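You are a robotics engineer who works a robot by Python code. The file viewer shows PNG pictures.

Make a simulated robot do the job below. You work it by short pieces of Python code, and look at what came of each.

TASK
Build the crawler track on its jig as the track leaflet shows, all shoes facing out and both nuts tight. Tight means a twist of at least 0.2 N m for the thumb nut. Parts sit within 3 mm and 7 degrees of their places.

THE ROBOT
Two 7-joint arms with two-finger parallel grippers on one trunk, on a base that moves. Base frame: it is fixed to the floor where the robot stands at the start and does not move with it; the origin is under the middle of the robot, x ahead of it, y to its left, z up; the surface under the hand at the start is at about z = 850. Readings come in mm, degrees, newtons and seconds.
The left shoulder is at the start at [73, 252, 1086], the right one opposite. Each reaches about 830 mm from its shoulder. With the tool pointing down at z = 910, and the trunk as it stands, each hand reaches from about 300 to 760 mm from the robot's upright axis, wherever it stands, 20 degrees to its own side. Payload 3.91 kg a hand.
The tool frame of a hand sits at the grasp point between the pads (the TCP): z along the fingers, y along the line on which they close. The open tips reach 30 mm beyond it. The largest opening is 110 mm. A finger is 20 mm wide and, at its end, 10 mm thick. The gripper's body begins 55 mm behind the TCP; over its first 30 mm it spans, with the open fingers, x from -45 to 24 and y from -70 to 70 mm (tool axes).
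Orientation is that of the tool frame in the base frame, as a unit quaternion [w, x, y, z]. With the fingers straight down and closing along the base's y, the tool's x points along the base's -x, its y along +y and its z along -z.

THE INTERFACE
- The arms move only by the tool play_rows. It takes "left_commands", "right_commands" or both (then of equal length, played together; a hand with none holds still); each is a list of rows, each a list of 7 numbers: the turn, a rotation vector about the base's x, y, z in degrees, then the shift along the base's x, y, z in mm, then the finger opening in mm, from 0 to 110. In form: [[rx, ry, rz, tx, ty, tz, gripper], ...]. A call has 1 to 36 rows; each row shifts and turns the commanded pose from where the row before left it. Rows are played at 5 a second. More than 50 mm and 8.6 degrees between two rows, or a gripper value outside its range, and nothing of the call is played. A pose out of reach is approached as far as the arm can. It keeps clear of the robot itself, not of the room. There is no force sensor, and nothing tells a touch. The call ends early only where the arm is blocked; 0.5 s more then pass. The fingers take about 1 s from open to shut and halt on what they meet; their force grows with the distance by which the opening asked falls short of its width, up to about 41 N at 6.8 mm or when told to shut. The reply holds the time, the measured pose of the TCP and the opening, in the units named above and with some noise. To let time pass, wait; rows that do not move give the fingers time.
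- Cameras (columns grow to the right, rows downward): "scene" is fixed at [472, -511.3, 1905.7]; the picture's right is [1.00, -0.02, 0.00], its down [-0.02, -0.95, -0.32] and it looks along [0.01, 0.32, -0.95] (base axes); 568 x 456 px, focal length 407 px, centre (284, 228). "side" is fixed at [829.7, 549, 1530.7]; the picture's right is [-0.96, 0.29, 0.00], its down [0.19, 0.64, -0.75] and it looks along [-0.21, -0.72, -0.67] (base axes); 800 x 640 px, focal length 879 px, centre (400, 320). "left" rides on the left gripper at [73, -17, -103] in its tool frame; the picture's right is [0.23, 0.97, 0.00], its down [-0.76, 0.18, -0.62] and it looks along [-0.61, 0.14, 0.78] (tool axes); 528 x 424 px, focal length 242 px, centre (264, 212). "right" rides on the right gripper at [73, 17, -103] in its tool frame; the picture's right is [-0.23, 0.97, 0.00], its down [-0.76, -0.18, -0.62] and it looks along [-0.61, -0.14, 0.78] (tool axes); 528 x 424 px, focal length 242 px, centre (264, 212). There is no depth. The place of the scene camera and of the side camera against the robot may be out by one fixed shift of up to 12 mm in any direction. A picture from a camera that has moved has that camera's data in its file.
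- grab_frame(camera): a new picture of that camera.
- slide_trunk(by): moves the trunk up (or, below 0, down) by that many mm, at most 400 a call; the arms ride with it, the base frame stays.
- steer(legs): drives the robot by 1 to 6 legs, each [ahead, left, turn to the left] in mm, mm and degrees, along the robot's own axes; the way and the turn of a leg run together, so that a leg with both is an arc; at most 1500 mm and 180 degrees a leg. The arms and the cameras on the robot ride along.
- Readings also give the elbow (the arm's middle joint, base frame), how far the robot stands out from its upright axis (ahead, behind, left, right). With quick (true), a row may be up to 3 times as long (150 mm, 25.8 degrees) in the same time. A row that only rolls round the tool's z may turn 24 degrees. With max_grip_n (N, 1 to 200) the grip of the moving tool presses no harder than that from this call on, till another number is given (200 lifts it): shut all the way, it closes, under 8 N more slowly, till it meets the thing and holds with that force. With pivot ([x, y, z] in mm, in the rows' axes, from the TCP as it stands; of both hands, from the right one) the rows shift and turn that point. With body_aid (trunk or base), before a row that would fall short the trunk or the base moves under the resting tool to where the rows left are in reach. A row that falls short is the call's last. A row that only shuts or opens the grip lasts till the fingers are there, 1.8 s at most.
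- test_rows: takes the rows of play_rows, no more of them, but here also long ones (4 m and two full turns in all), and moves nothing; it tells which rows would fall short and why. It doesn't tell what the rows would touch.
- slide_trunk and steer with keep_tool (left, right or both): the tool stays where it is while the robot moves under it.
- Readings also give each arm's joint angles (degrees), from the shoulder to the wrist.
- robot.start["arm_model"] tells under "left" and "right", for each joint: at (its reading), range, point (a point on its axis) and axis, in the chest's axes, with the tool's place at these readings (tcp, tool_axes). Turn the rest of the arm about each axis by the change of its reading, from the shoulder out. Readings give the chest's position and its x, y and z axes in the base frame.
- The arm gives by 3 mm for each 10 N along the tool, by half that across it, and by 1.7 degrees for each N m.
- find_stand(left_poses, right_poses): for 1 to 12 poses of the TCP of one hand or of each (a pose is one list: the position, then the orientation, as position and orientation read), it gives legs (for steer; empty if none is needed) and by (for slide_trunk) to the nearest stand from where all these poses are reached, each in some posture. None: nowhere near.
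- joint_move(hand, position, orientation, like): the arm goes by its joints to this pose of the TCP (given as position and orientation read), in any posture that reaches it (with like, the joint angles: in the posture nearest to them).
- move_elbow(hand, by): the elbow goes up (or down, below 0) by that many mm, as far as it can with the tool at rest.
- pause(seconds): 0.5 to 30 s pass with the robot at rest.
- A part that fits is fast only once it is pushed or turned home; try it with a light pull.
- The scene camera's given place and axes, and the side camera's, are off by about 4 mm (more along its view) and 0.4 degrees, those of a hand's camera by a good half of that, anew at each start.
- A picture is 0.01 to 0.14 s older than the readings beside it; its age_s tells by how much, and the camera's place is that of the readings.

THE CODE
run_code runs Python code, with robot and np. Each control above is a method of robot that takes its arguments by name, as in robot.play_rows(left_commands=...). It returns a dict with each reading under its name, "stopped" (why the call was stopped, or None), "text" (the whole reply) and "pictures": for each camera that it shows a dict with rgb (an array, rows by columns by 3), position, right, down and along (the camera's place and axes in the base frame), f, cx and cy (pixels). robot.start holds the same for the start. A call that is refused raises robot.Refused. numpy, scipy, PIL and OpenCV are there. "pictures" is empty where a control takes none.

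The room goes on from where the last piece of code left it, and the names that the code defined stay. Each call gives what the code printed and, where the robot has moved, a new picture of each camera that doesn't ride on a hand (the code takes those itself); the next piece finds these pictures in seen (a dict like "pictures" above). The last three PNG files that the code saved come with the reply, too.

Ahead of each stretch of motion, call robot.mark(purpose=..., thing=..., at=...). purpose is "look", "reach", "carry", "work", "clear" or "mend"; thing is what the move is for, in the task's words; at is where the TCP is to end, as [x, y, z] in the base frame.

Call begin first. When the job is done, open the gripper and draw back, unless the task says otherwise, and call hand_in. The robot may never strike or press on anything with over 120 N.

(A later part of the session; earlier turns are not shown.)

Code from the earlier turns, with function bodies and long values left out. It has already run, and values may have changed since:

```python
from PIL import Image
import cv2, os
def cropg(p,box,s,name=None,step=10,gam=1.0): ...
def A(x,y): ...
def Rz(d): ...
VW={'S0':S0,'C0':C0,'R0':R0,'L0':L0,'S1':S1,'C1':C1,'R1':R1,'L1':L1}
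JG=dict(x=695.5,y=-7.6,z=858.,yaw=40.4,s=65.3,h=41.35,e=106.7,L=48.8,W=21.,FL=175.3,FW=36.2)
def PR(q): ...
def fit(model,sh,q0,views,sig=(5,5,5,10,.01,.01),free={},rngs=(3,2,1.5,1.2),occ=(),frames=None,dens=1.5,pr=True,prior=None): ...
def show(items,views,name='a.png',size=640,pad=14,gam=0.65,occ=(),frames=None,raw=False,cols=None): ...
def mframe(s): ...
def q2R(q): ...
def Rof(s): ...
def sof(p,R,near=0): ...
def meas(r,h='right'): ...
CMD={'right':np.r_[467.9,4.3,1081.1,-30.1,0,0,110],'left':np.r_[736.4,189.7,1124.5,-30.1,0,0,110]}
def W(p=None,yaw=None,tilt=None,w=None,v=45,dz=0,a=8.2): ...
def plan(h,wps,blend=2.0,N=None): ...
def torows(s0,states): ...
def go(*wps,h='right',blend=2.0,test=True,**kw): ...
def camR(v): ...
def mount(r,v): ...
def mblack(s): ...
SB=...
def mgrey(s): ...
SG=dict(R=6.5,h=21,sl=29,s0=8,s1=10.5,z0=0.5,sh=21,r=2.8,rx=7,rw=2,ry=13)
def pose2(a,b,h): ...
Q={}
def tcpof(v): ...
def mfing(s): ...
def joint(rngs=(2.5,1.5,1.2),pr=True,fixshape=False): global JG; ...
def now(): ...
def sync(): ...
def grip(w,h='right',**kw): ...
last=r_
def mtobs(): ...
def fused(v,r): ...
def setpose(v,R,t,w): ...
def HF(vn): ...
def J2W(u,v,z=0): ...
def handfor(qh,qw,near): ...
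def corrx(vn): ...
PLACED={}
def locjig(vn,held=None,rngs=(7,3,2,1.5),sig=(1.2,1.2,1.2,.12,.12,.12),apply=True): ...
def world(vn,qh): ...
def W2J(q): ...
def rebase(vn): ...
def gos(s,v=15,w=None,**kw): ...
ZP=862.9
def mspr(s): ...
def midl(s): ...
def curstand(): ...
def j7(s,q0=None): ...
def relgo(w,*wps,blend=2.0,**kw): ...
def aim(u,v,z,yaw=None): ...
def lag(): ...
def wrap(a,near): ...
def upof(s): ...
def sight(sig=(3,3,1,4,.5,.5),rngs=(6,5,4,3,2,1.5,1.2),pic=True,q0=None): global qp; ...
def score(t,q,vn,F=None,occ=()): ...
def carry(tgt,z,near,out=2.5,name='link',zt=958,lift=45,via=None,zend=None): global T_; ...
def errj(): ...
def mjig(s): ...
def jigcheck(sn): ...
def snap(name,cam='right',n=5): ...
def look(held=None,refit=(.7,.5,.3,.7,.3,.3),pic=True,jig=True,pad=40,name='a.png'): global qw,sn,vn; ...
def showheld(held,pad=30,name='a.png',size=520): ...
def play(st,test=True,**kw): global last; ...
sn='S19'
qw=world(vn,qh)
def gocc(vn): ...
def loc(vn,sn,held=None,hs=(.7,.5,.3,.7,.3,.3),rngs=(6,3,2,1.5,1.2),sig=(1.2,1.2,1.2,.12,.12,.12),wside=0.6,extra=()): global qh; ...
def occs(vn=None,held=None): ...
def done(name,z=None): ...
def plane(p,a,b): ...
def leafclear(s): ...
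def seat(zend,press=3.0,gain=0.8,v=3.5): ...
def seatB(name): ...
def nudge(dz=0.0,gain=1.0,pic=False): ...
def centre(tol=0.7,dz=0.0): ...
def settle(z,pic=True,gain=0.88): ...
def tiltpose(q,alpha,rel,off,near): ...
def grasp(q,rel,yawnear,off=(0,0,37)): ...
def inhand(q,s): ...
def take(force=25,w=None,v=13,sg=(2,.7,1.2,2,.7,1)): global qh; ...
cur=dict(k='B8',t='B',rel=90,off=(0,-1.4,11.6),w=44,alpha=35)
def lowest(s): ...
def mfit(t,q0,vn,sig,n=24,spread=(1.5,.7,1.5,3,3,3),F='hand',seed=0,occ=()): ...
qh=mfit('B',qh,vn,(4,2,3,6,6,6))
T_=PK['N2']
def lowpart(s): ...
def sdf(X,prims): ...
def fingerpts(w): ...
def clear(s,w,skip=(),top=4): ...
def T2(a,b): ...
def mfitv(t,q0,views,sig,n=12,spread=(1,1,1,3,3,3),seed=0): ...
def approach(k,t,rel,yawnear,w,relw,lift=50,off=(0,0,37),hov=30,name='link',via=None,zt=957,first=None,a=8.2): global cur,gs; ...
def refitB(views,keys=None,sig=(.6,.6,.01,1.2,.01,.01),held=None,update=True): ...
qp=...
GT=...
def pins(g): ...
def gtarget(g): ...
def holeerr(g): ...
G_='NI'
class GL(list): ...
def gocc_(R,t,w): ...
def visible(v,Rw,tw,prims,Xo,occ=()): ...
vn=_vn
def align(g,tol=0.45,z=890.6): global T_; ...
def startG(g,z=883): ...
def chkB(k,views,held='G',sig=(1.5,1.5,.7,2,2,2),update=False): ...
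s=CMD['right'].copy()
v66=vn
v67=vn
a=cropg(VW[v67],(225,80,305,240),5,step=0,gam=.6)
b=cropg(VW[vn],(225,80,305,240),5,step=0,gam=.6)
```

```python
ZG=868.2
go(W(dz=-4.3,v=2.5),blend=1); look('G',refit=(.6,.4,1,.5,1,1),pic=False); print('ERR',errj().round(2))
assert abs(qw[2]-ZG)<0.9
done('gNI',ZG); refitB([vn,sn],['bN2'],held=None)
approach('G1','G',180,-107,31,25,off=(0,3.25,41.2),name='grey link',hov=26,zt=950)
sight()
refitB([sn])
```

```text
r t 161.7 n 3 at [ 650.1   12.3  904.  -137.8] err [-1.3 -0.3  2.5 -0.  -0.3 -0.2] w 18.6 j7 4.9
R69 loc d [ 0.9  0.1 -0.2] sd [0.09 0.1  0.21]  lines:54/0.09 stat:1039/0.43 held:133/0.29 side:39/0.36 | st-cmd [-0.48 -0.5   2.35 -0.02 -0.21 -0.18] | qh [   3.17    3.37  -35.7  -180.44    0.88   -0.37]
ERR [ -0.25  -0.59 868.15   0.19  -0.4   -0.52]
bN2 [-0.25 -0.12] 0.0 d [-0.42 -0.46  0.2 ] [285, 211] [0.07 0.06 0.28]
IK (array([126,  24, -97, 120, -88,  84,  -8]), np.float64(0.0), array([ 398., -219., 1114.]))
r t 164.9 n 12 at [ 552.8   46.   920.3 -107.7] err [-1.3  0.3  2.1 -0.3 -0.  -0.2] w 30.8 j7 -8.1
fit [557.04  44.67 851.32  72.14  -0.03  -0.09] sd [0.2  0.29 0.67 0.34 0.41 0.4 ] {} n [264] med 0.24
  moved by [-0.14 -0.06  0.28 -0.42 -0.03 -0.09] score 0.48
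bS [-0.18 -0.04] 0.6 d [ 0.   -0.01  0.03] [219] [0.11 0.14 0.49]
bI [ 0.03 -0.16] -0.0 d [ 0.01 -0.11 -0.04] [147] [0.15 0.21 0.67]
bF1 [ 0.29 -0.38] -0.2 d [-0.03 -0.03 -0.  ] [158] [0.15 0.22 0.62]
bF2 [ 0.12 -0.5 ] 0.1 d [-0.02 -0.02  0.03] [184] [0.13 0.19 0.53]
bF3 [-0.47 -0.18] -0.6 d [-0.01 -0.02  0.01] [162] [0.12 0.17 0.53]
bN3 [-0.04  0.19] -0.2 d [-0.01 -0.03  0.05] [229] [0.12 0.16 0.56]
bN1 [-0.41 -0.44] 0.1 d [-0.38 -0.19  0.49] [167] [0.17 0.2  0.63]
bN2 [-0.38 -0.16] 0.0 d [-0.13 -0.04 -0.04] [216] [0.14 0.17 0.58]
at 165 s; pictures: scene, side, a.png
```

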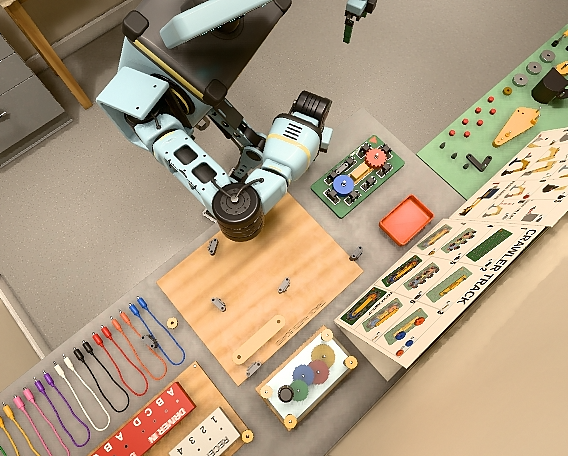

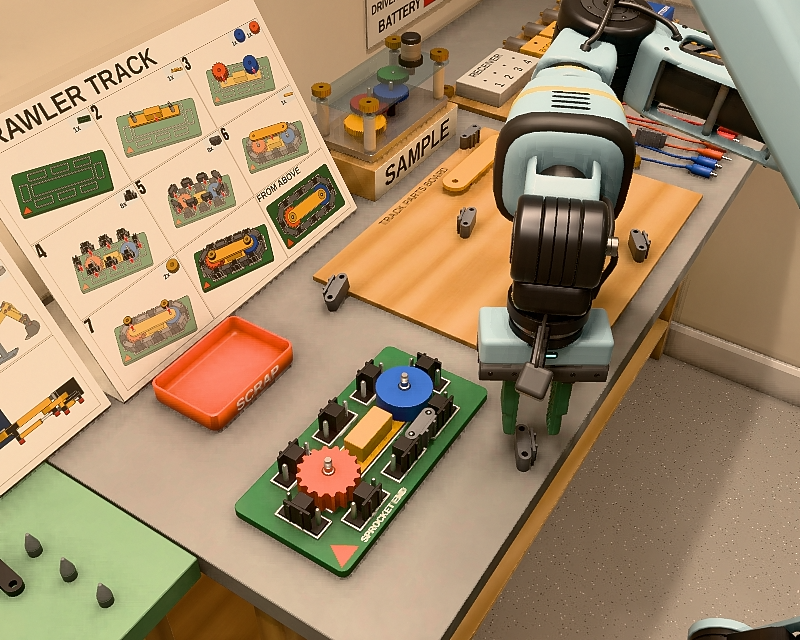

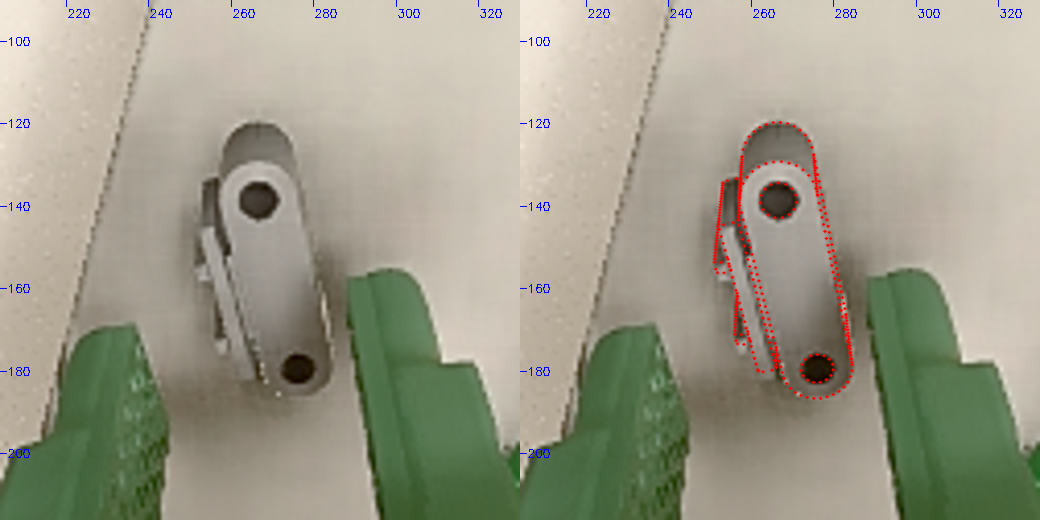

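```python
def toG(g,near):
    global G_
    G_=g; carry(gtarget(g)[0],898,near,out=0,name='grey link',zt=962,lift=48,zend=880 if g[0] in 'SI' else ZG); print(errj().round(2))
    for k in GT[g]:
        t,q=PLACED[k]; oc=[o for kk,o in zip(list(PLACED)+['slab'],occs()) if kk!=k]+[(*PR(qw),mgrey(SG))]
        q2,_=fit(mblack,SB,q,[vn],sig=(.3,.3,.01,.6,.01,.01),rngs=(2,1.5,1.2),occ=oc,pr=False); n=len(fit.ob[0][0]); print(' ',k,n,(W2J(q2)-W2J(q))[[0,1]].round(2),round(q2[3]-q[3],2))
        if n>120: PLACED[k]=(t,q2)
    global T_
    T_=gtarget(g)[0]; print('span',gtarget(g)[1].round(2))
    settle(891.3,gain=0.95); print('holes',holeerr(g).round(2).tolist())
qp[4:6]=0; cur['off']=(0,3.25,40.2)
take(force=30,sg=(2,.5,1.2,1,1,1.5)); assert 15<last['right_width']<21
toG('IN',-95)
```

```text
r t 166.4 n 5 at [ 555.6   44.3  890.9 -107.7] err [ 1.7 -1.4 -0.6  0.1  0.   0. ] w 30.8 j7 -8.0
r t 167.3 n 1 at [ 555.6   44.3  891.  -107.7] err [ 1.7 -1.4 -0.5  0.1 -0.  -0.2] w 18.9 j7 -8.0
fit [ -0.55   3.26 -39.93 179.4    0.44  -0.39] sd [0.39 0.2  0.7  0.43 0.57 0.63] {} n [172] med 0.27
  score 0.46 d [-0.55  0.01  0.27 -0.6   0.44 -0.39]
IK (array([130,  29, -95, 105, -81,  88, -41]), np.float64(0.0), array([ 372., -236., 1134.]))
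r t 169.4 n 9 at [609.2 -41.8 937.4 -93.7] err [-1.  -2.4 -0.5  0.1  0.   0.3] w 18.9 j7 -42.2
R72 loc d [-0.1  0.5 -0.1] sd [0.14 0.18 0.26]  lines:43/0.05 stat:1378/0.36 held:172/0.28 side:80/0.24 | st-cmd [-0.39 -1.65 -0.49  0.11  0.07  0.3 ] | qh [ -0.64   3.25 -39.87 179.32   0.45  -0.33]
[ -1.44  -0.76 897.55   0.03   0.13   0.29]
  bI 0 [0. 0.] 0.0
  bN1 291 [-0.05 -0.01] 0.0
span 31.42
r t 170.3 n 3 at [610.5 -39.8 930.7 -93.8] err [ 0.3 -0.2 -0.5 -0.1  0.1 -0.1] w 18.9 j7 -41.8
R73 loc d [0.2 0.1 0.4] sd [0.13 0.17 0.26]  lines:41/0.05 stat:1368/0.37 held:170/0.27 side:79/0.24 | st-cmd [ 0.89  0.21 -0.21 -0.03  0.12 -0.2 ] | qh [ -0.66   3.25 -39.87 179.32   0.45  -0.32]
ERR [  0.92  -0.47 891.11  -0.03   0.13  -0.2 ]
holes [[0.71, -0.67], [1.13, -0.27]]
at 170 s; pictures: scene, side, h.png, a.png
```

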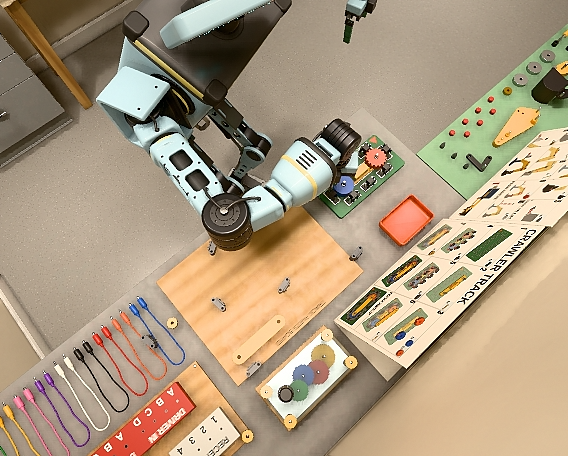

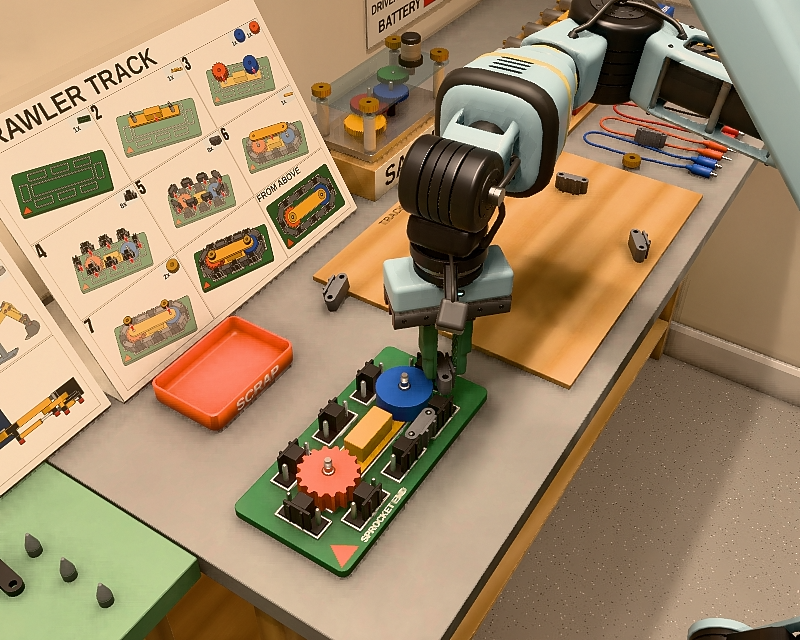

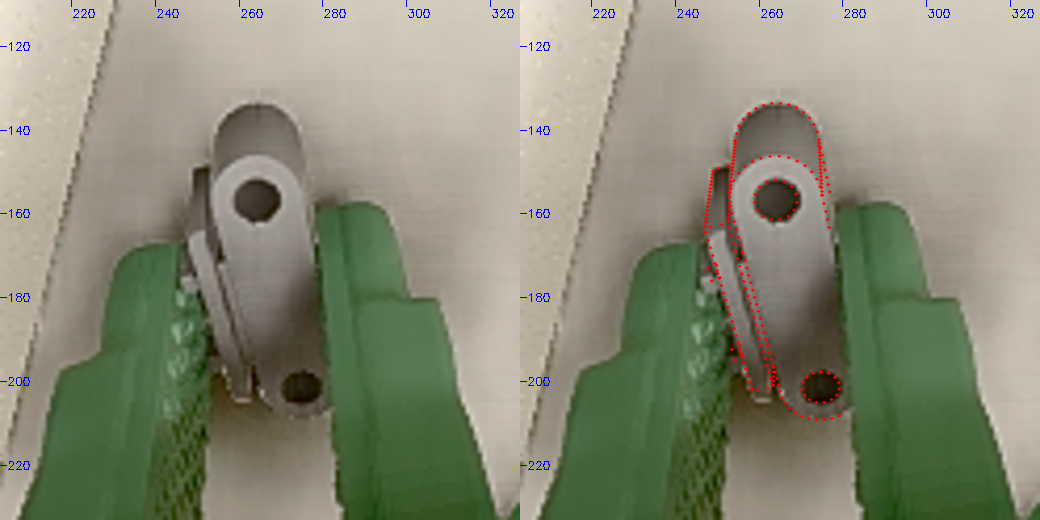

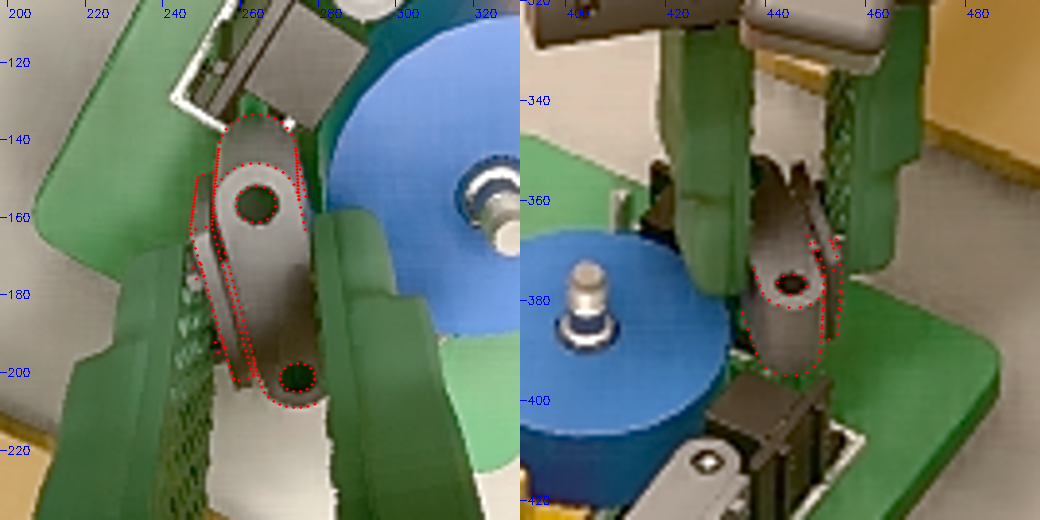

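```python
def align(g,tol=0.5,z=889.8):
    global T_
    T_=gtarget(g)[0]
    for i in range(3):
        if np.abs(errj()[:2]).max()>tol or abs(errj()[3])>1.0: nudge(max(0,min(1.2,qw[2]-z)),0.85)
    print('holes',holeerr(g).round(2).tolist()); assert np.abs(errj()[:2]).max()<0.75
align(G_); startG(G_,z=920.8+qh[2]); print(VW[vn]['st'].round(1),clear(VW[vn]['st'],19),clear(VW[vn]['st'],25))
```

```text
r t 171.0 n 2 at [610.2 -40.2 930.4 -93.8] err [-0.2 -0.7  0.4 -0.1  0.   0.1] w 18.9 j7 -41.6
R74 loc d [ 0.2  1.3 -1. ] sd [0.13 0.16 0.26]  lines:41/0.06 stat:1362/0.35 held:165/0.25 side:76/0.28 | st-cmd [-0.26 -0.03 -0.01 -0.02  0.04  0.02] | qh [ -0.66   3.26 -39.86 179.34   0.45  -0.3 ]
ERR [  0.08   0.07 890.09  -0.01   0.18  -0.19]
holes [[-0.13, -0.13], [0.28, 0.28]]
r t 172.2 n 5 at [609.4 -40.6 919.  -93.8] err [-0.8 -1.1 -1.8 -0.  -0.   0.1] w 18.9 j7 -41.6
R75 loc d [ 0.8  0.6 -0.1] sd [0.12 0.16 0.27]  lines:38/0.05 stat:1310/0.41 held:163/0.23 side:57/0.26 | st-cmd [ 0.5  -0.07 -0.86  0.   -0.06  0.01] | qh [ -0.73   3.34 -39.63 179.18   0.63  -0.28]
ERR [  0.55  -0.38 880.31  -0.16   0.13  -0.35]
[610.7 -39.6 920.  -93.8   0.5   0.3] [('I', 1.0), ('bI', 6.6), ('bN1', 7.6), ('F', 13.3)] [('I', 1.0), ('bI', 6.4), ('bN1', 7.5), ('F', 10.4)]
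at 172 s; pictures: scene, side, a.png
```

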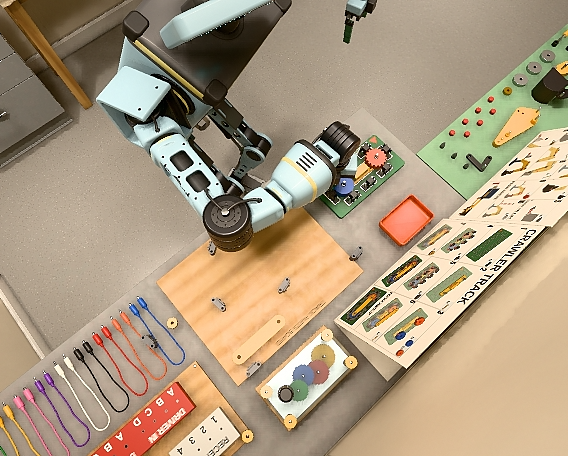

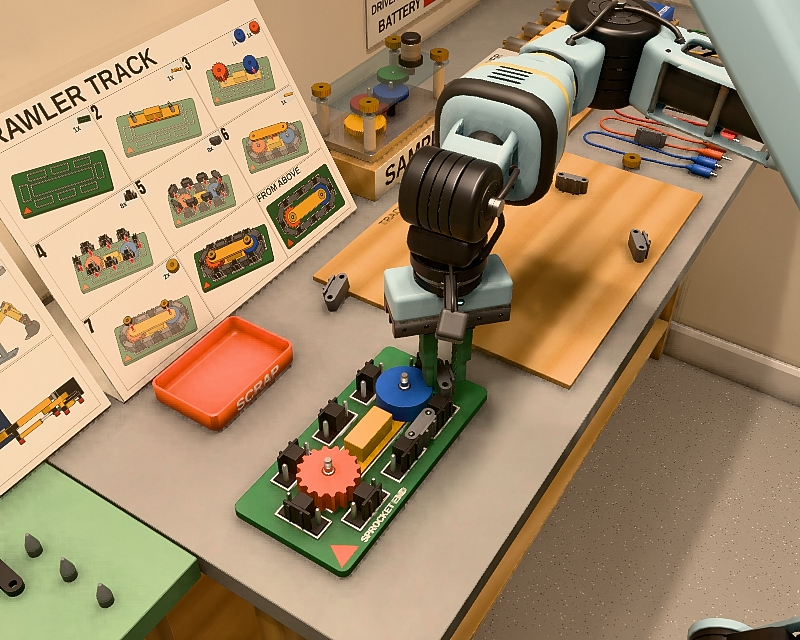

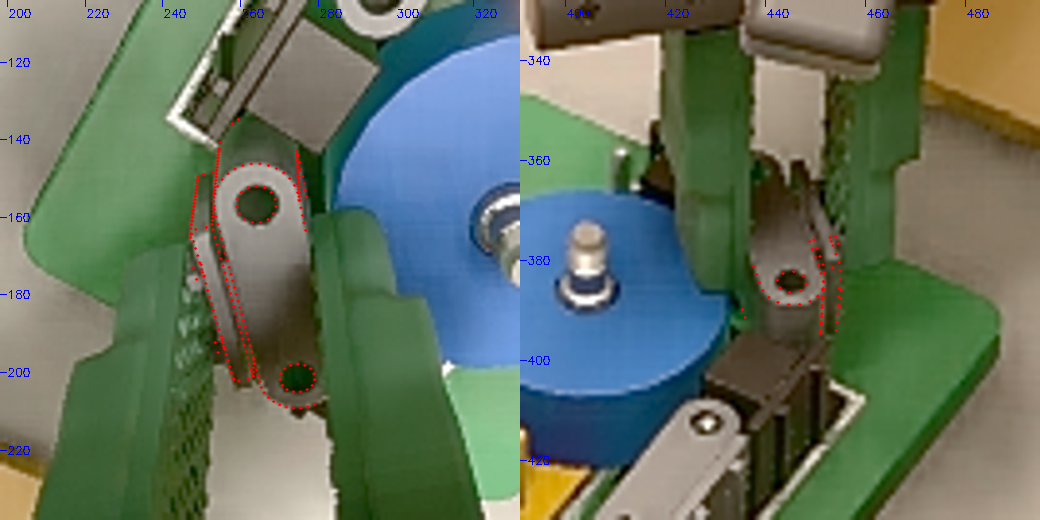

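```python
def dropG(g,w=25):
    global qw
    q0=qw.copy(); grip(w); look(jig=True); res=[]
    oc=occs()+gocc(vn)
    for z in np.arange(ZG,q0[2]+1,2.0):
        q=q0.copy(); q[2]=z; q[4:6]=0
        q,_=fit(mgrey,SG,q,[vn,sn],sig=(.7,.7,1,1,3,3),rngs=(2,1.5,1.2),occ=oc,pr=False); res.append((score('G',q,vn,None,oc)+score('G',q,sn,None,oc),q))
    res.sort(key=lambda a:-a[0]); qw=res[0][1]; print('rest',[(round(s_,2),round(q[2],1)) for s_,q in res[:3]],errj().round(2))
    ims=[]
    for n in(vn,sn): show([(mgrey,SG,qw)],[n],'t.png',occ=oc,pad=16,size=350,raw=True,cols=2); ims.append(np.array(Image.open('t.png')))
    os.remove('t.png'); Image.fromarray(np.hstack(ims)).save('a.png')
dropG(G_)
```

```text
r t 172.8 n 1 at [609.4 -40.6 919.  -93.8] err [-0.8 -1.1 -1.8 -0.  -0.   0.1] w 25.0 j7 -41.6
R76 loc d [ 0.8  0.6 -0. ] sd [0.12 0.16 0.3 ]  lines:38/0.05 stat:1388/0.41 | st-cmd [ 0.43 -0.09 -0.78  0.01 -0.04  0.01] | qh 
rest [(0.79, np.float64(870.2)), (0.7, np.float64(872.1)), (0.61, np.float64(874.0))] [  0.3    0.02 870.22   0.54  -0.83  -0.74]
at 173 s; pictures: scene, side, a.png
```

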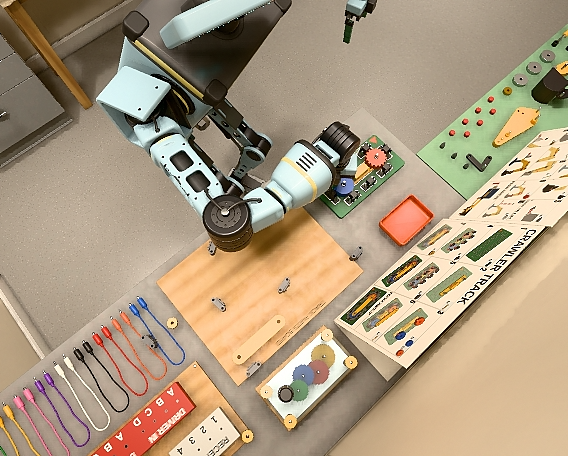

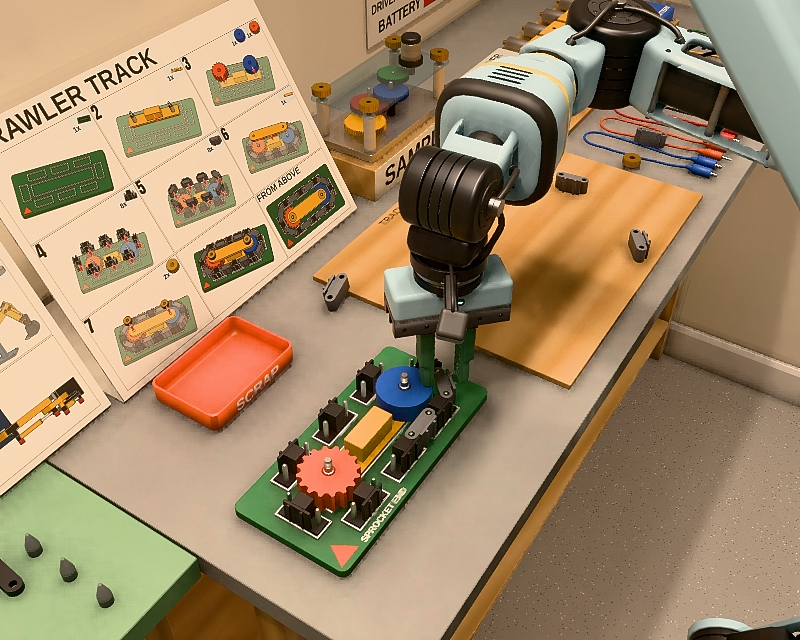

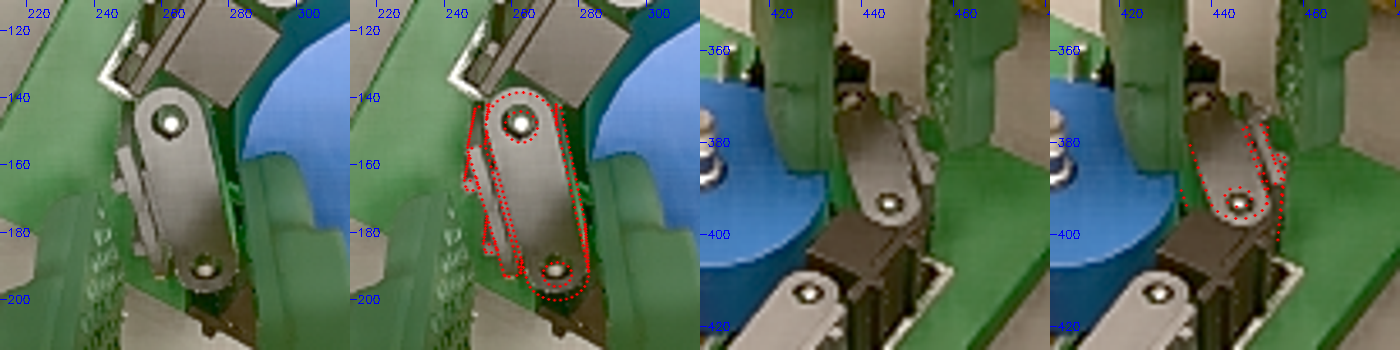

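```python
oc=occs()+gocc(vn); q=qw.copy(); q[4:6]=0
for z in(866.5,867.5,868.2,869,870):
    q[2]=z; q2,_=fit(mgrey,SG,q,[vn,sn],sig=(.7,.7,1,1,3,3),rngs=(3,2,1.5,1.2),occ=oc,pr=False); print(z,W2J(q2).round(2),score('G',q2,vn,None,oc),score('G',q2,sn,None,oc),[len(o[0]) for o in fit.ob])
print(PLACED.keys())
```

```text
866.5 [-91.4   27.13 867.43  45.98  -0.92  -1.52] 0.49856475863158656 0.39818817607395113 [200, 72]
867.5 [-91.23  27.27 867.87  46.04  -0.83  -1.43] 0.5045910210912891 0.41452526493151987 [201, 72]
868.2 [-91.12  27.35 868.24  46.11  -0.83  -1.31] 0.5102750411329963 0.4243451718299773 [202, 73]
869 [-91.06  27.39 868.78  46.25  -1.07  -1.08] 0.509427437970853 0.4377795685567755 [203, 75]
870 [-90.97  27.46 869.27  46.3   -1.25  -0.93] 0.506410951744319 0.43652213887968544 [204, 74]
dict_keys(['F', 'S', 'I', 'bS', 'bI', 'bF1', 'bF2', 'bF3', 'bN3', 'bN1', 'bN2', 'gNI'])
at 173 s; pictures: none, as the robot has not moved
```

```python
PLACED['gIN']=('G',np.r_[J2W(-91.1,27.35,ZG),JG['yaw']+46,0,0])
import inspect
print(PLACED.keys())
print(GT)
print(CMD)
```

```text
dict_keys(['F', 'S', 'I', 'bS', 'bI', 'bF1', 'bF2', 'bF3', 'bN3', 'bN1', 'bN2', 'gNI', 'gIN'])
{'NI': ('bN1', 'bN2'), 'NS': ('bN2', 'bN3'), 'SN': ('bN3', 'bS'), 'SF': ('bS', 'bF3'), 'FS': ('bF3', 'bF2'), 'FI': ('bF2', 'bF1'), 'IF': ('bF1', 'bI'), 'IN': ('bI', 'bN1')}
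{'right': array([610.18226603, -39.50999864, 920.81557816, -93.76558913,   0.50802752,   0.24601202,  25.        ]), 'left': array([720. , 500. , 920. , -30.1,   0. ,   0. , 110. ])}
at 173 s; pictures: none, as the robot has not moved
```

```python
from PIL import Image
a=robot.grab_frame(camera='side')['pictures']['side']['rgb']; Image.fromarray(a).resize((1600,1280),Image.LANCZOS).save('a.png')
a=robot.grab_frame(camera='scene')['pictures']['scene']['rgb']; Image.fromarray(a).resize((1420,1140),Image.LANCZOS).save('b.png')
print({k:np.round(v,1) for k,v in Q.items()})
for k,(t,q) in PLACED.items(): print(k,t,np.round(W2J(q),2),round(q[3]-JG['yaw'],1))
```

```text
{'B3': array([ 444.1, -161.5,  858.6,  -18.3,    0. ,    0. ]), 'B4': array([ 399.8, -183.4,  858.7,  158.4,    0. ,    0. ]), 'B1': array([439.5, -65.7, 858.6, -88. ,   0. ,   0.3]), 'B7': array([ 587.5, -364.6,  858.5,  171. ,   -0. ,   -0. ]), 'B5': array([ 657.9, -178.6,  850.7,  159.8,   -0. ,    0. ]), 'B6': array([ 736.3, -261.4,  850.7,   34.3,   -0. ,   -0. ]), 'G7': array([ 298.4, -209.3,  858.6,   75. ,    0. ,    0. ]), 'G6': array([ 315.8, -362.9,  858.2,  -42.2,    0. ,    0. ]), 'G4': array([ 482.5, -315.8,  858.5, -124.2,    0. ,    0. ]), 'G5': array([ 406.9, -518.6,  858.4,   42.5,   -0. ,   -0. ]), 'G2': array([545.1, -98. , 857.5,  46.7, -12.1,  13.5]), 'G1': array([557.2,  44.7, 851. ,  72.6,   0. ,   0. ]), 'S': array([ 231.6, -253.3,  857.5,    1. ,    0. ,   -0. ]), 'I': array([ 274. , -550.5,  858.5,   -0. ,    0. ,   -0. ]), 'B2': array([514.3, -49.4, 856. ,  58.1,  -8.7,   9.8]), 'B8': array([ 141.2, -326. ,  863. ,  121. ,   47. ,  -77. ]), 'G3': array([ 673.9, -234.1,  855.3, -130.1,   -8.2,    9.3]), 'G8': array([ 148.3, -448.7,  851.8,  -38.5,   11.6,  -12.1])}
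F F [  0.    -0.15 862.9   -0.08   0.     0.  ] -0.1
S S [ 63.41  -0.41 867.55 167.46  -0.12   0.12] -192.5
I I [-64.49  -0.23 866.7  -40.37   0.     0.  ] -40.4
bS B [102.45  -0.04 863.   -89.38  -0.     0.  ] -89.4
bI B [-102.6    -0.16  863.     89.99    0.      0.  ] 90.0
bF1 B [-63.71 -39.01 863.   179.82   0.     0.  ] -180.2
bF2 B [   0.12  -39.13  863.   -179.87    0.      0.  ] -179.9
bF3 B [ 63.53 -38.81 863.   179.44   0.     0.  ] -180.6
bN3 B [ 63.96  38.82 863.    -0.16   0.     0.  ] -0.2
bN1 B [-64.45  38.18 863.     0.13   0.     0.  ] 0.1
bN2 B [ -0.38  38.47 863.     0.     0.     0.  ] 0.0
gNI G [-32.57  38.03 868.2    1.41   0.     0.  ] 1.4
gIN G [-91.1   27.35 868.2   46.     0.     0.  ] 46.0
at 173 s; pictures: a.png, b.png
```

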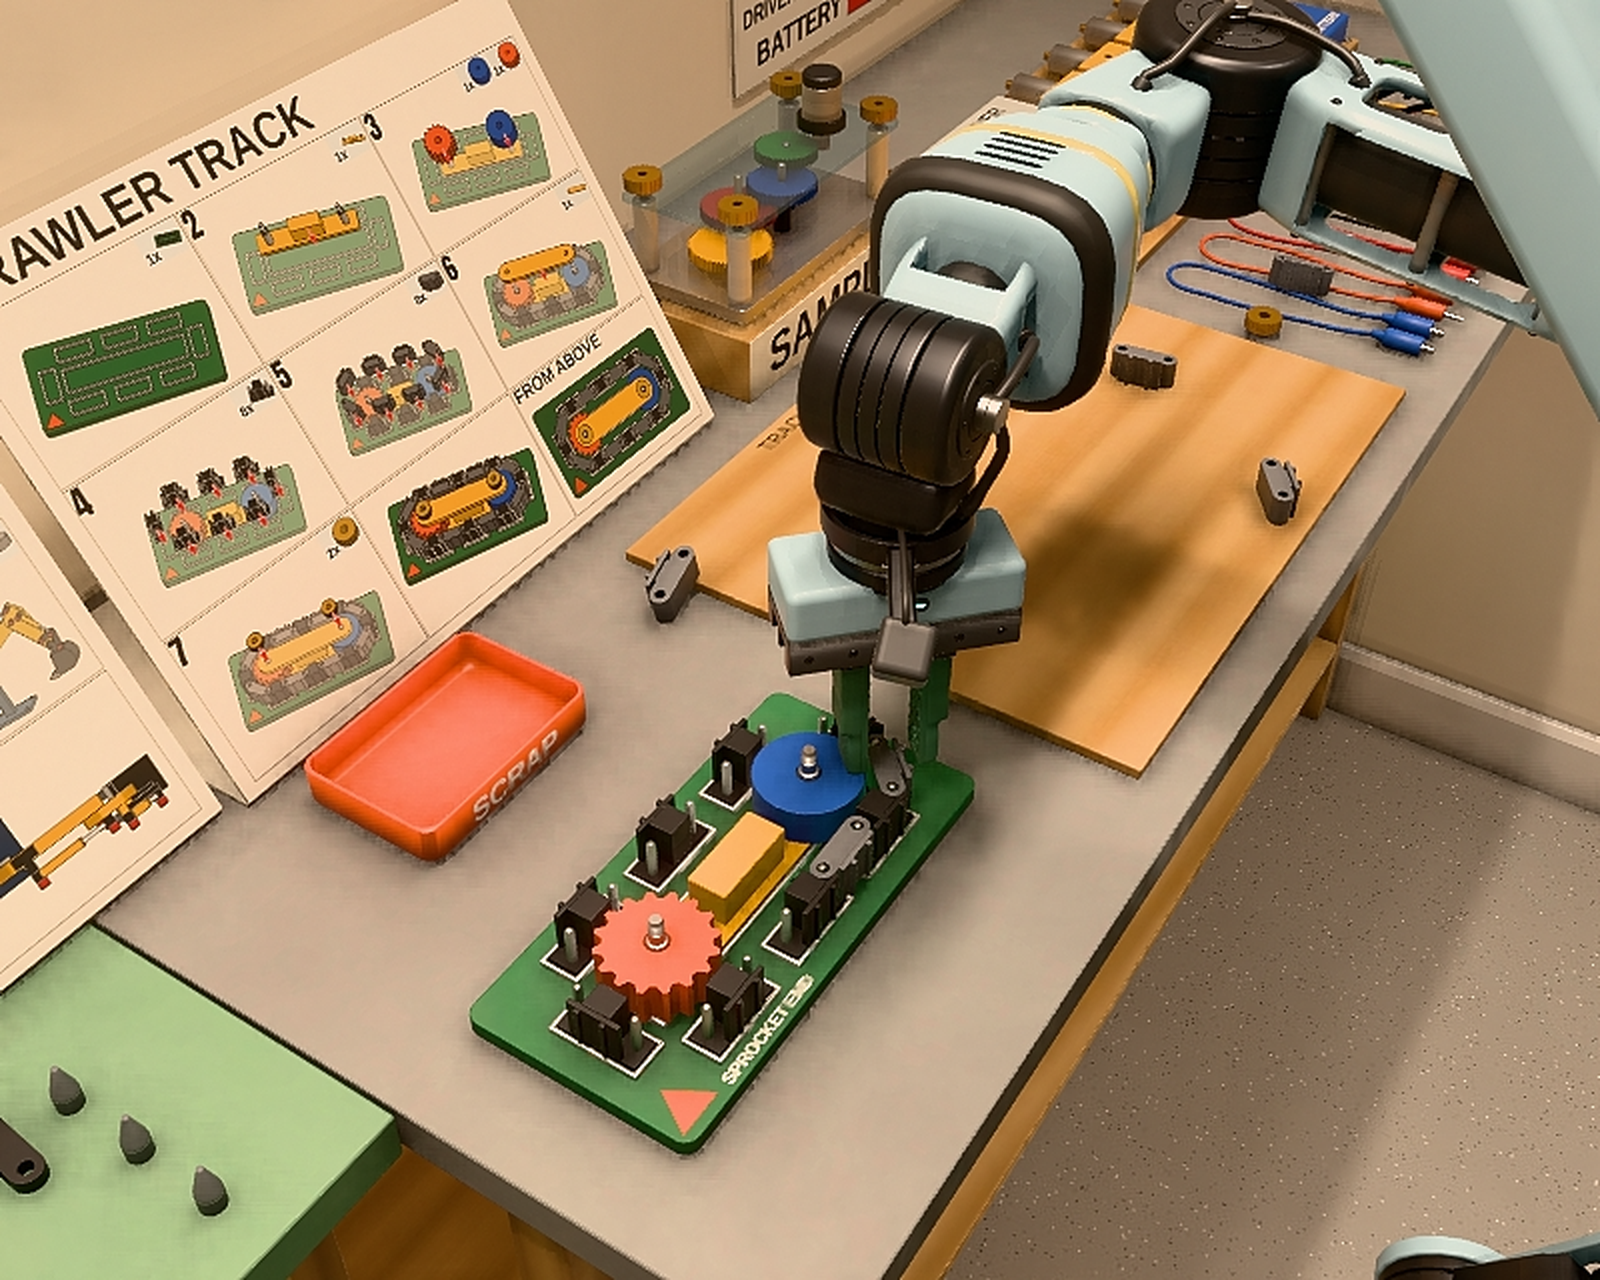

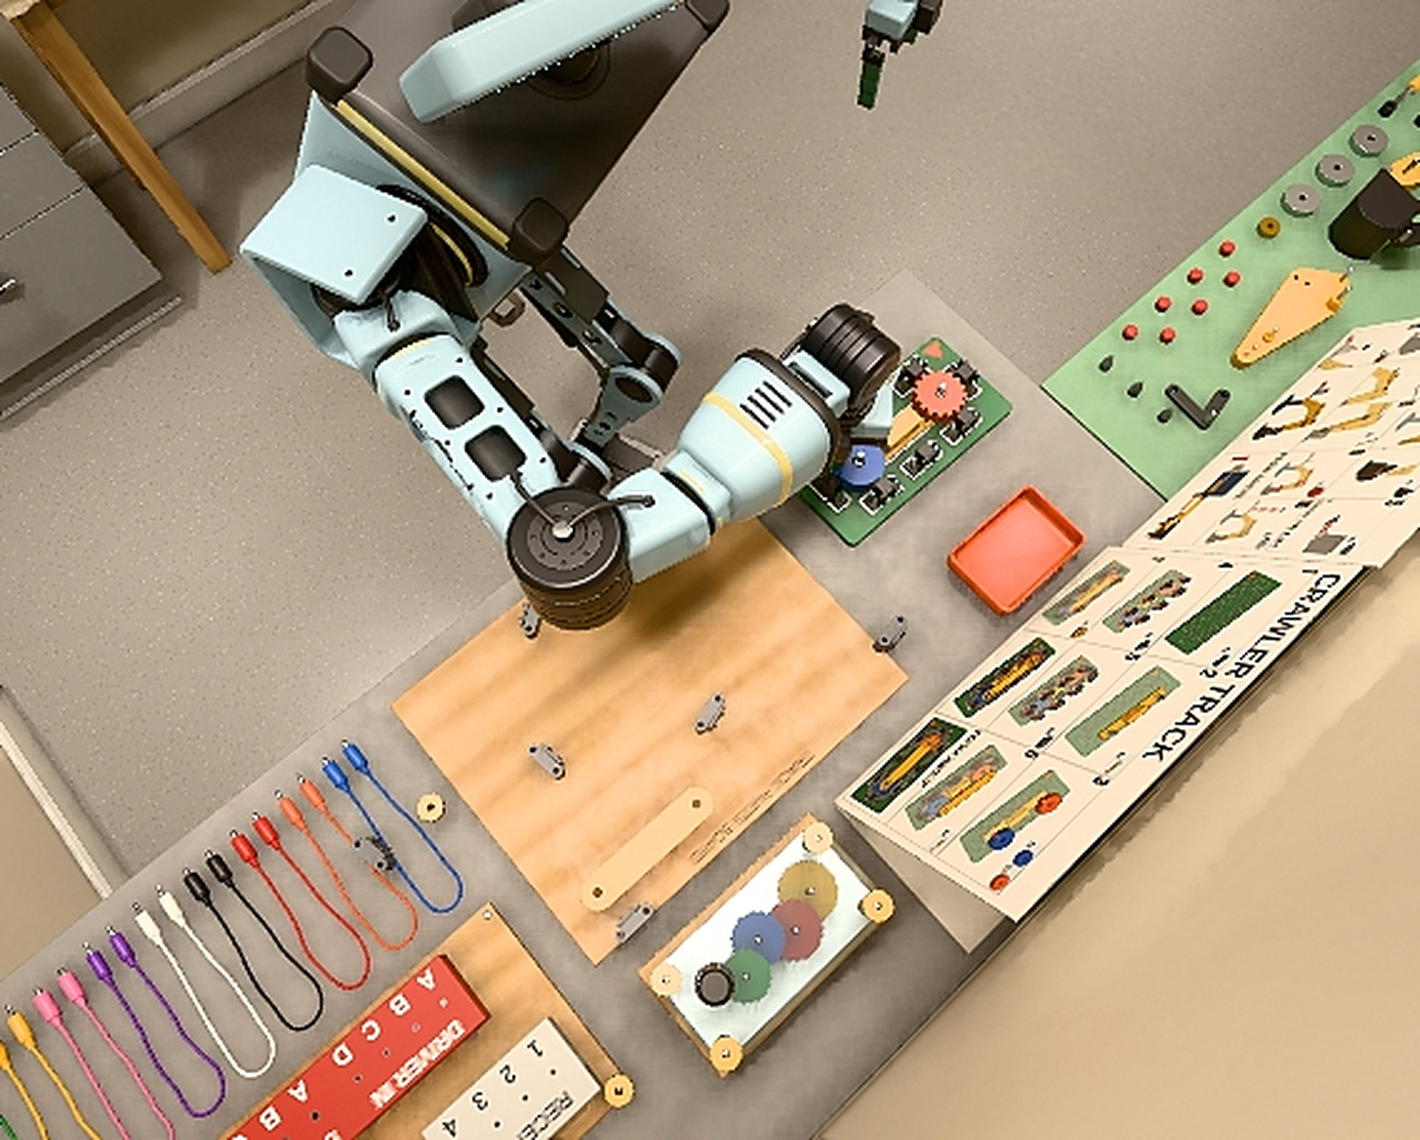

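```python
snap('Sx','side'); snap('Cx','scene')
for k in ['G3','G4','G6','G7','G5','G8']:
    vs=['Sx','Cx'] if k in('G3','G6','G8') else (['Sx'] if k=='G7' else ['Cx'])
    q,_=fit(mgrey,SG,Q[k],vs,sig=(2,2,.5,3,.5,.5),rngs=(2,1.5,1.2),pr=False); print(k,(q-Q[k]).round(1))
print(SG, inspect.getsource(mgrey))
for g,ox in(('FI',-2.5),('FS',2.5)):
    (u,v,y),sp=gtarget(g); q=np.r_[J2W(u,v,ZG),JG['yaw']+y,0,0]
    cur={}
    s=grasp(q,0,-139.6,(ox,3.25,36.5)); print(g,round(u,1),round(v,1),round(y,1),sp.round(2),s.round(1),clear(s,19),clear(s,25),j7(s))
s=grasp(Q['G3'],0,-139.6,(-2.5,3.25,36.5)); print(s.round(1),leafclear(s),j7(s))
```

```text
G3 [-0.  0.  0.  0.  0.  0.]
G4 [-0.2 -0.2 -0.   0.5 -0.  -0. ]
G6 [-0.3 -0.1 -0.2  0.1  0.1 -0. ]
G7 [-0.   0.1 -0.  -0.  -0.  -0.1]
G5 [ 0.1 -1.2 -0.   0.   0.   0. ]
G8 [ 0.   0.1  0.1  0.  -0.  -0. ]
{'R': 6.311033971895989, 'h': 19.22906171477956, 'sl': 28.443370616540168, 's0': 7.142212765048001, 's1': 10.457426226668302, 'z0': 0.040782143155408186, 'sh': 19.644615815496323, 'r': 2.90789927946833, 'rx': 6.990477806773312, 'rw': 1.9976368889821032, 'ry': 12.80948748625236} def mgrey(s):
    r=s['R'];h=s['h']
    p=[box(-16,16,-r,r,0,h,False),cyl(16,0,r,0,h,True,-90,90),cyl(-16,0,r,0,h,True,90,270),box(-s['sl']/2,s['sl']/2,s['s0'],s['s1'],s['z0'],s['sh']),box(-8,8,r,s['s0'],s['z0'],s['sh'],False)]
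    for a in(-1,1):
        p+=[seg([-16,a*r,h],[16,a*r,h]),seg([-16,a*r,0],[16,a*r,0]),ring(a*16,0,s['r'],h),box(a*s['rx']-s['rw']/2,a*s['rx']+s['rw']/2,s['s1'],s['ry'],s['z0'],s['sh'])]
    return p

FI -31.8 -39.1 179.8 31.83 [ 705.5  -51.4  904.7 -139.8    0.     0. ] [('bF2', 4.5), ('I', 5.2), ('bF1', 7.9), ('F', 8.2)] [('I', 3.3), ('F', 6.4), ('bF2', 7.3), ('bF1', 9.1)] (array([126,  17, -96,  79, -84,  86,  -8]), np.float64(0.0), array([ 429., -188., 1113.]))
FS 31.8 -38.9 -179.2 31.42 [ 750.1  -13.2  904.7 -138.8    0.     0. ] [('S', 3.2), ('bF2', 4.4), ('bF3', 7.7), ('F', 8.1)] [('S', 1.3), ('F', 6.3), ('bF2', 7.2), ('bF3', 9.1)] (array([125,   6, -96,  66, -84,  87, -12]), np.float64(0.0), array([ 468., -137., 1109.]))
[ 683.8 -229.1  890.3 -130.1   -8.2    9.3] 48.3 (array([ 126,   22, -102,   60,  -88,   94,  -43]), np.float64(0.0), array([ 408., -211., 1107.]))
at 173 s; pictures: none, as the robot has not moved
```

```python
approach('G3','G',0,-135,31,None,off=(-2.5,3.25,36.5),name='grey link',hov=28,lift=40,a=7)
sight(sig=(3,3,1.5,4,2,2)); print(qp.round(1)); refitB([sn])
```

```text
IK (array([ 126,   22, -102,   60,  -88,   94,  -43]), np.float64(0.0), array([ 408., -211., 1107.]))
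r t 175.7 n 12 at [ 687.8 -225.5  916.2 -130.3] err [-0.6 -0.3 -1.5 -0.2 -0.3 -0. ] w 31.0 j7 -43.3
fit [ 673.07 -234.59  855.83 -130.61   -8.46    9.58] sd [0.43 0.39 0.68 0.41 0.65 0.6 ] {} n [301] med 0.26
  moved by [-0.83 -0.48  0.5  -0.55 -0.26  0.23] score 0.48
[ 673.1 -234.6  855.8 -130.6   -8.5    9.6]
bS [-0.17 -0.04] 0.7 d [ 0.01 -0.    0.04] [220] [0.11 0.15 0.5 ]
bI [0.2 0.2] 0.0 d [0.16 0.36 0.05] [95] [0.2  0.25 0.82]
bF1 [ 0.29 -0.39] -0.2 d [ 0.01 -0.01  0.01] [162] [0.15 0.23 0.63]
bF2 [ 0.11 -0.5 ] 0.1 d [-0.  0.  0.] [183] [0.13 0.19 0.53]
bF3 [-0.47 -0.17] -0.6 d [ 0.    0.   -0.01] [162] [0.12 0.17 0.53]
bN3 [-0.03  0.19] -0.2 d [0.   0.01 0.01] [229] [0.12 0.16 0.56]
bN1 [-0.14  0.02] -0.2 d [ 0.32  0.47 -0.31] [171] [0.18 0.21 0.71]
bN2 [-0.37 -0.14] -0.1 d [ 0.    0.02 -0.08] [217] [0.14 0.17 0.58]
at 176 s; pictures: scene, side, a.png
```

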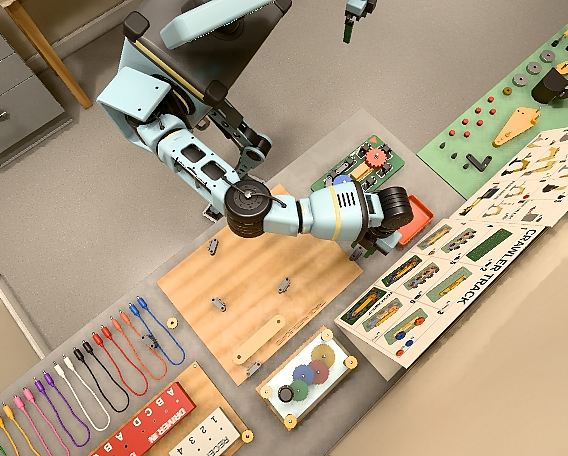

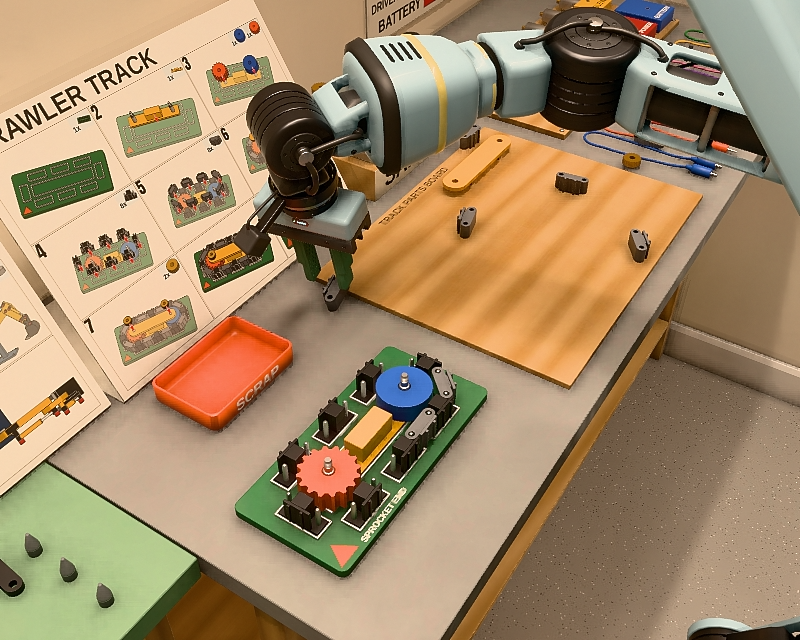

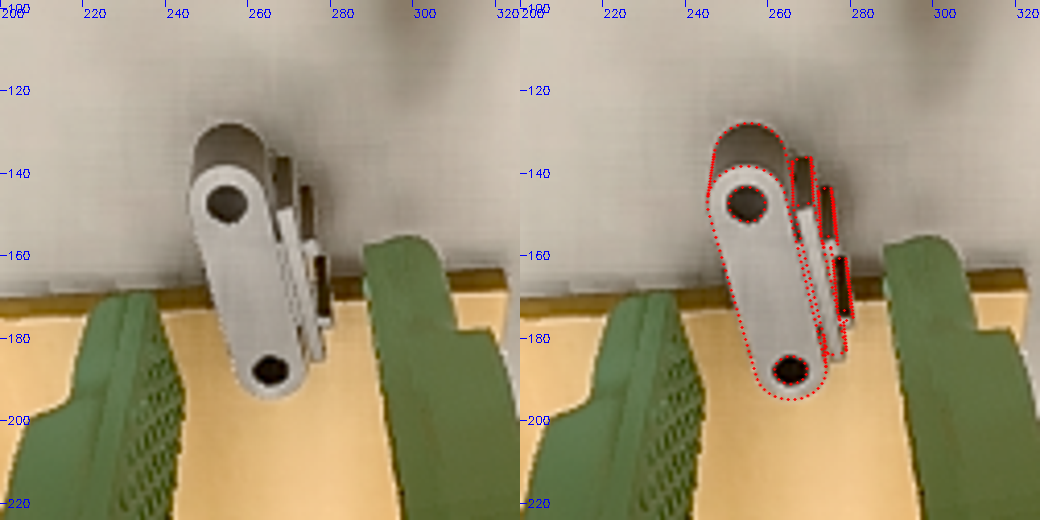

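```python
take(force=30,sg=(2,.5,1.2,1,1,1.5)); print(qh.round(2))
```

```text
r t 177.0 n 5 at [ 682.6 -227.4  890.5 -130.1] err [-0.6  2.1 -0.3  0.5  0.   0.2] w 31.0 j7 -42.9
r t 178.2 n 1 at [ 682.6 -227.4  890.5 -130.1] err [-0.6  2.1 -0.3  0.5  0.   0.2] w 18.8 j7 -42.9
fit [  2.59  -3.15 -36.45  -0.24  -0.08   0.2 ] sd [0.38 0.16 0.59 0.37 0.49 0.58] {} n [196] med 0.21
  score 0.52 d [ 0.09  0.1   0.05 -0.24 -0.08  0.2 ]
[  2.59  -3.15 -36.45  -0.24  -0.08   0.2 ]
at 178 s; pictures: scene, side, h.png
```

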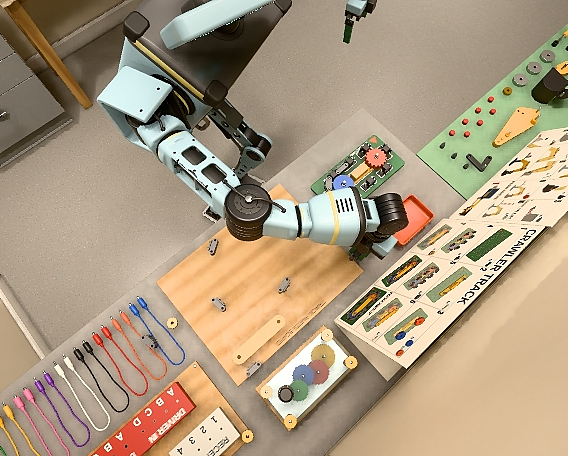

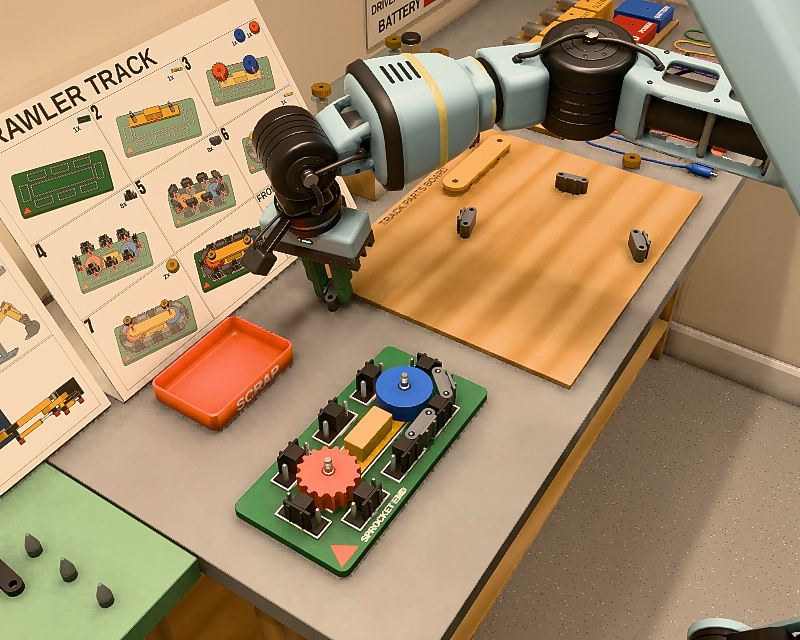

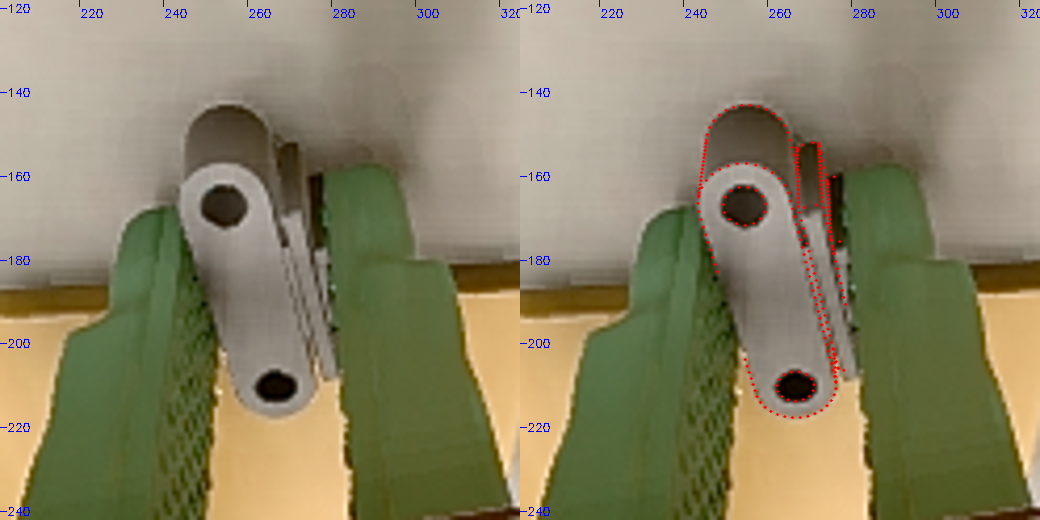

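```python
toG('FI',-139.6)
```

```text
IK (array([129,  17, -96,  79, -82,  88,  -9]), np.float64(0.0), array([ 429., -186., 1131.]))
r t 180.7 n 11 at [ 705.9  -50.4  934.7 -139.5] err [ 0.3  0.7  0.3  0.1  0.  -0. ] w 18.8 j7 -9.4
R79 loc d [ 0.2 -0.3 -0.1] sd [0.16 0.14 0.26]  lines:26/0.06 stat:1440/0.32 held:190/0.27 side:71/0.28 | st-cmd [1.06 0.66 0.59 0.07 0.12 0.02] | qh [  2.35  -3.1  -36.41   0.16  -0.05   0.21]
[  1.51  -0.17 898.63   0.47   0.1   -0.  ]
  bF2 335 [-0.08  0.28] 0.27
  bF1 12 [-0.03 -0.02] 0.03
span 31.74
r t 181.7 n 4 at [ 704.9  -51.4  928.9 -139.5] err [-0.5 -0.2  1.2  0.1  0.  -0.1] w 18.8 j7 -9.3
R80 loc d [ 0.1 -0.  -0.2] sd [0.14 0.13 0.23]  lines:25/0.06 stat:1394/0.31 held:196/0.26 side:77/0.29 | st-cmd [ 0.39 -0.05  0.95  0.14  0.11 -0.02] | qh [  2.35  -3.06 -36.41   0.3   -0.05   0.22]
ERR [  0.39  -0.32 892.26   0.28   0.11  -0.04]
holes [[0.52, -0.24], [0.26, -0.4]]
at 182 s; pictures: scene, side, a.png
```

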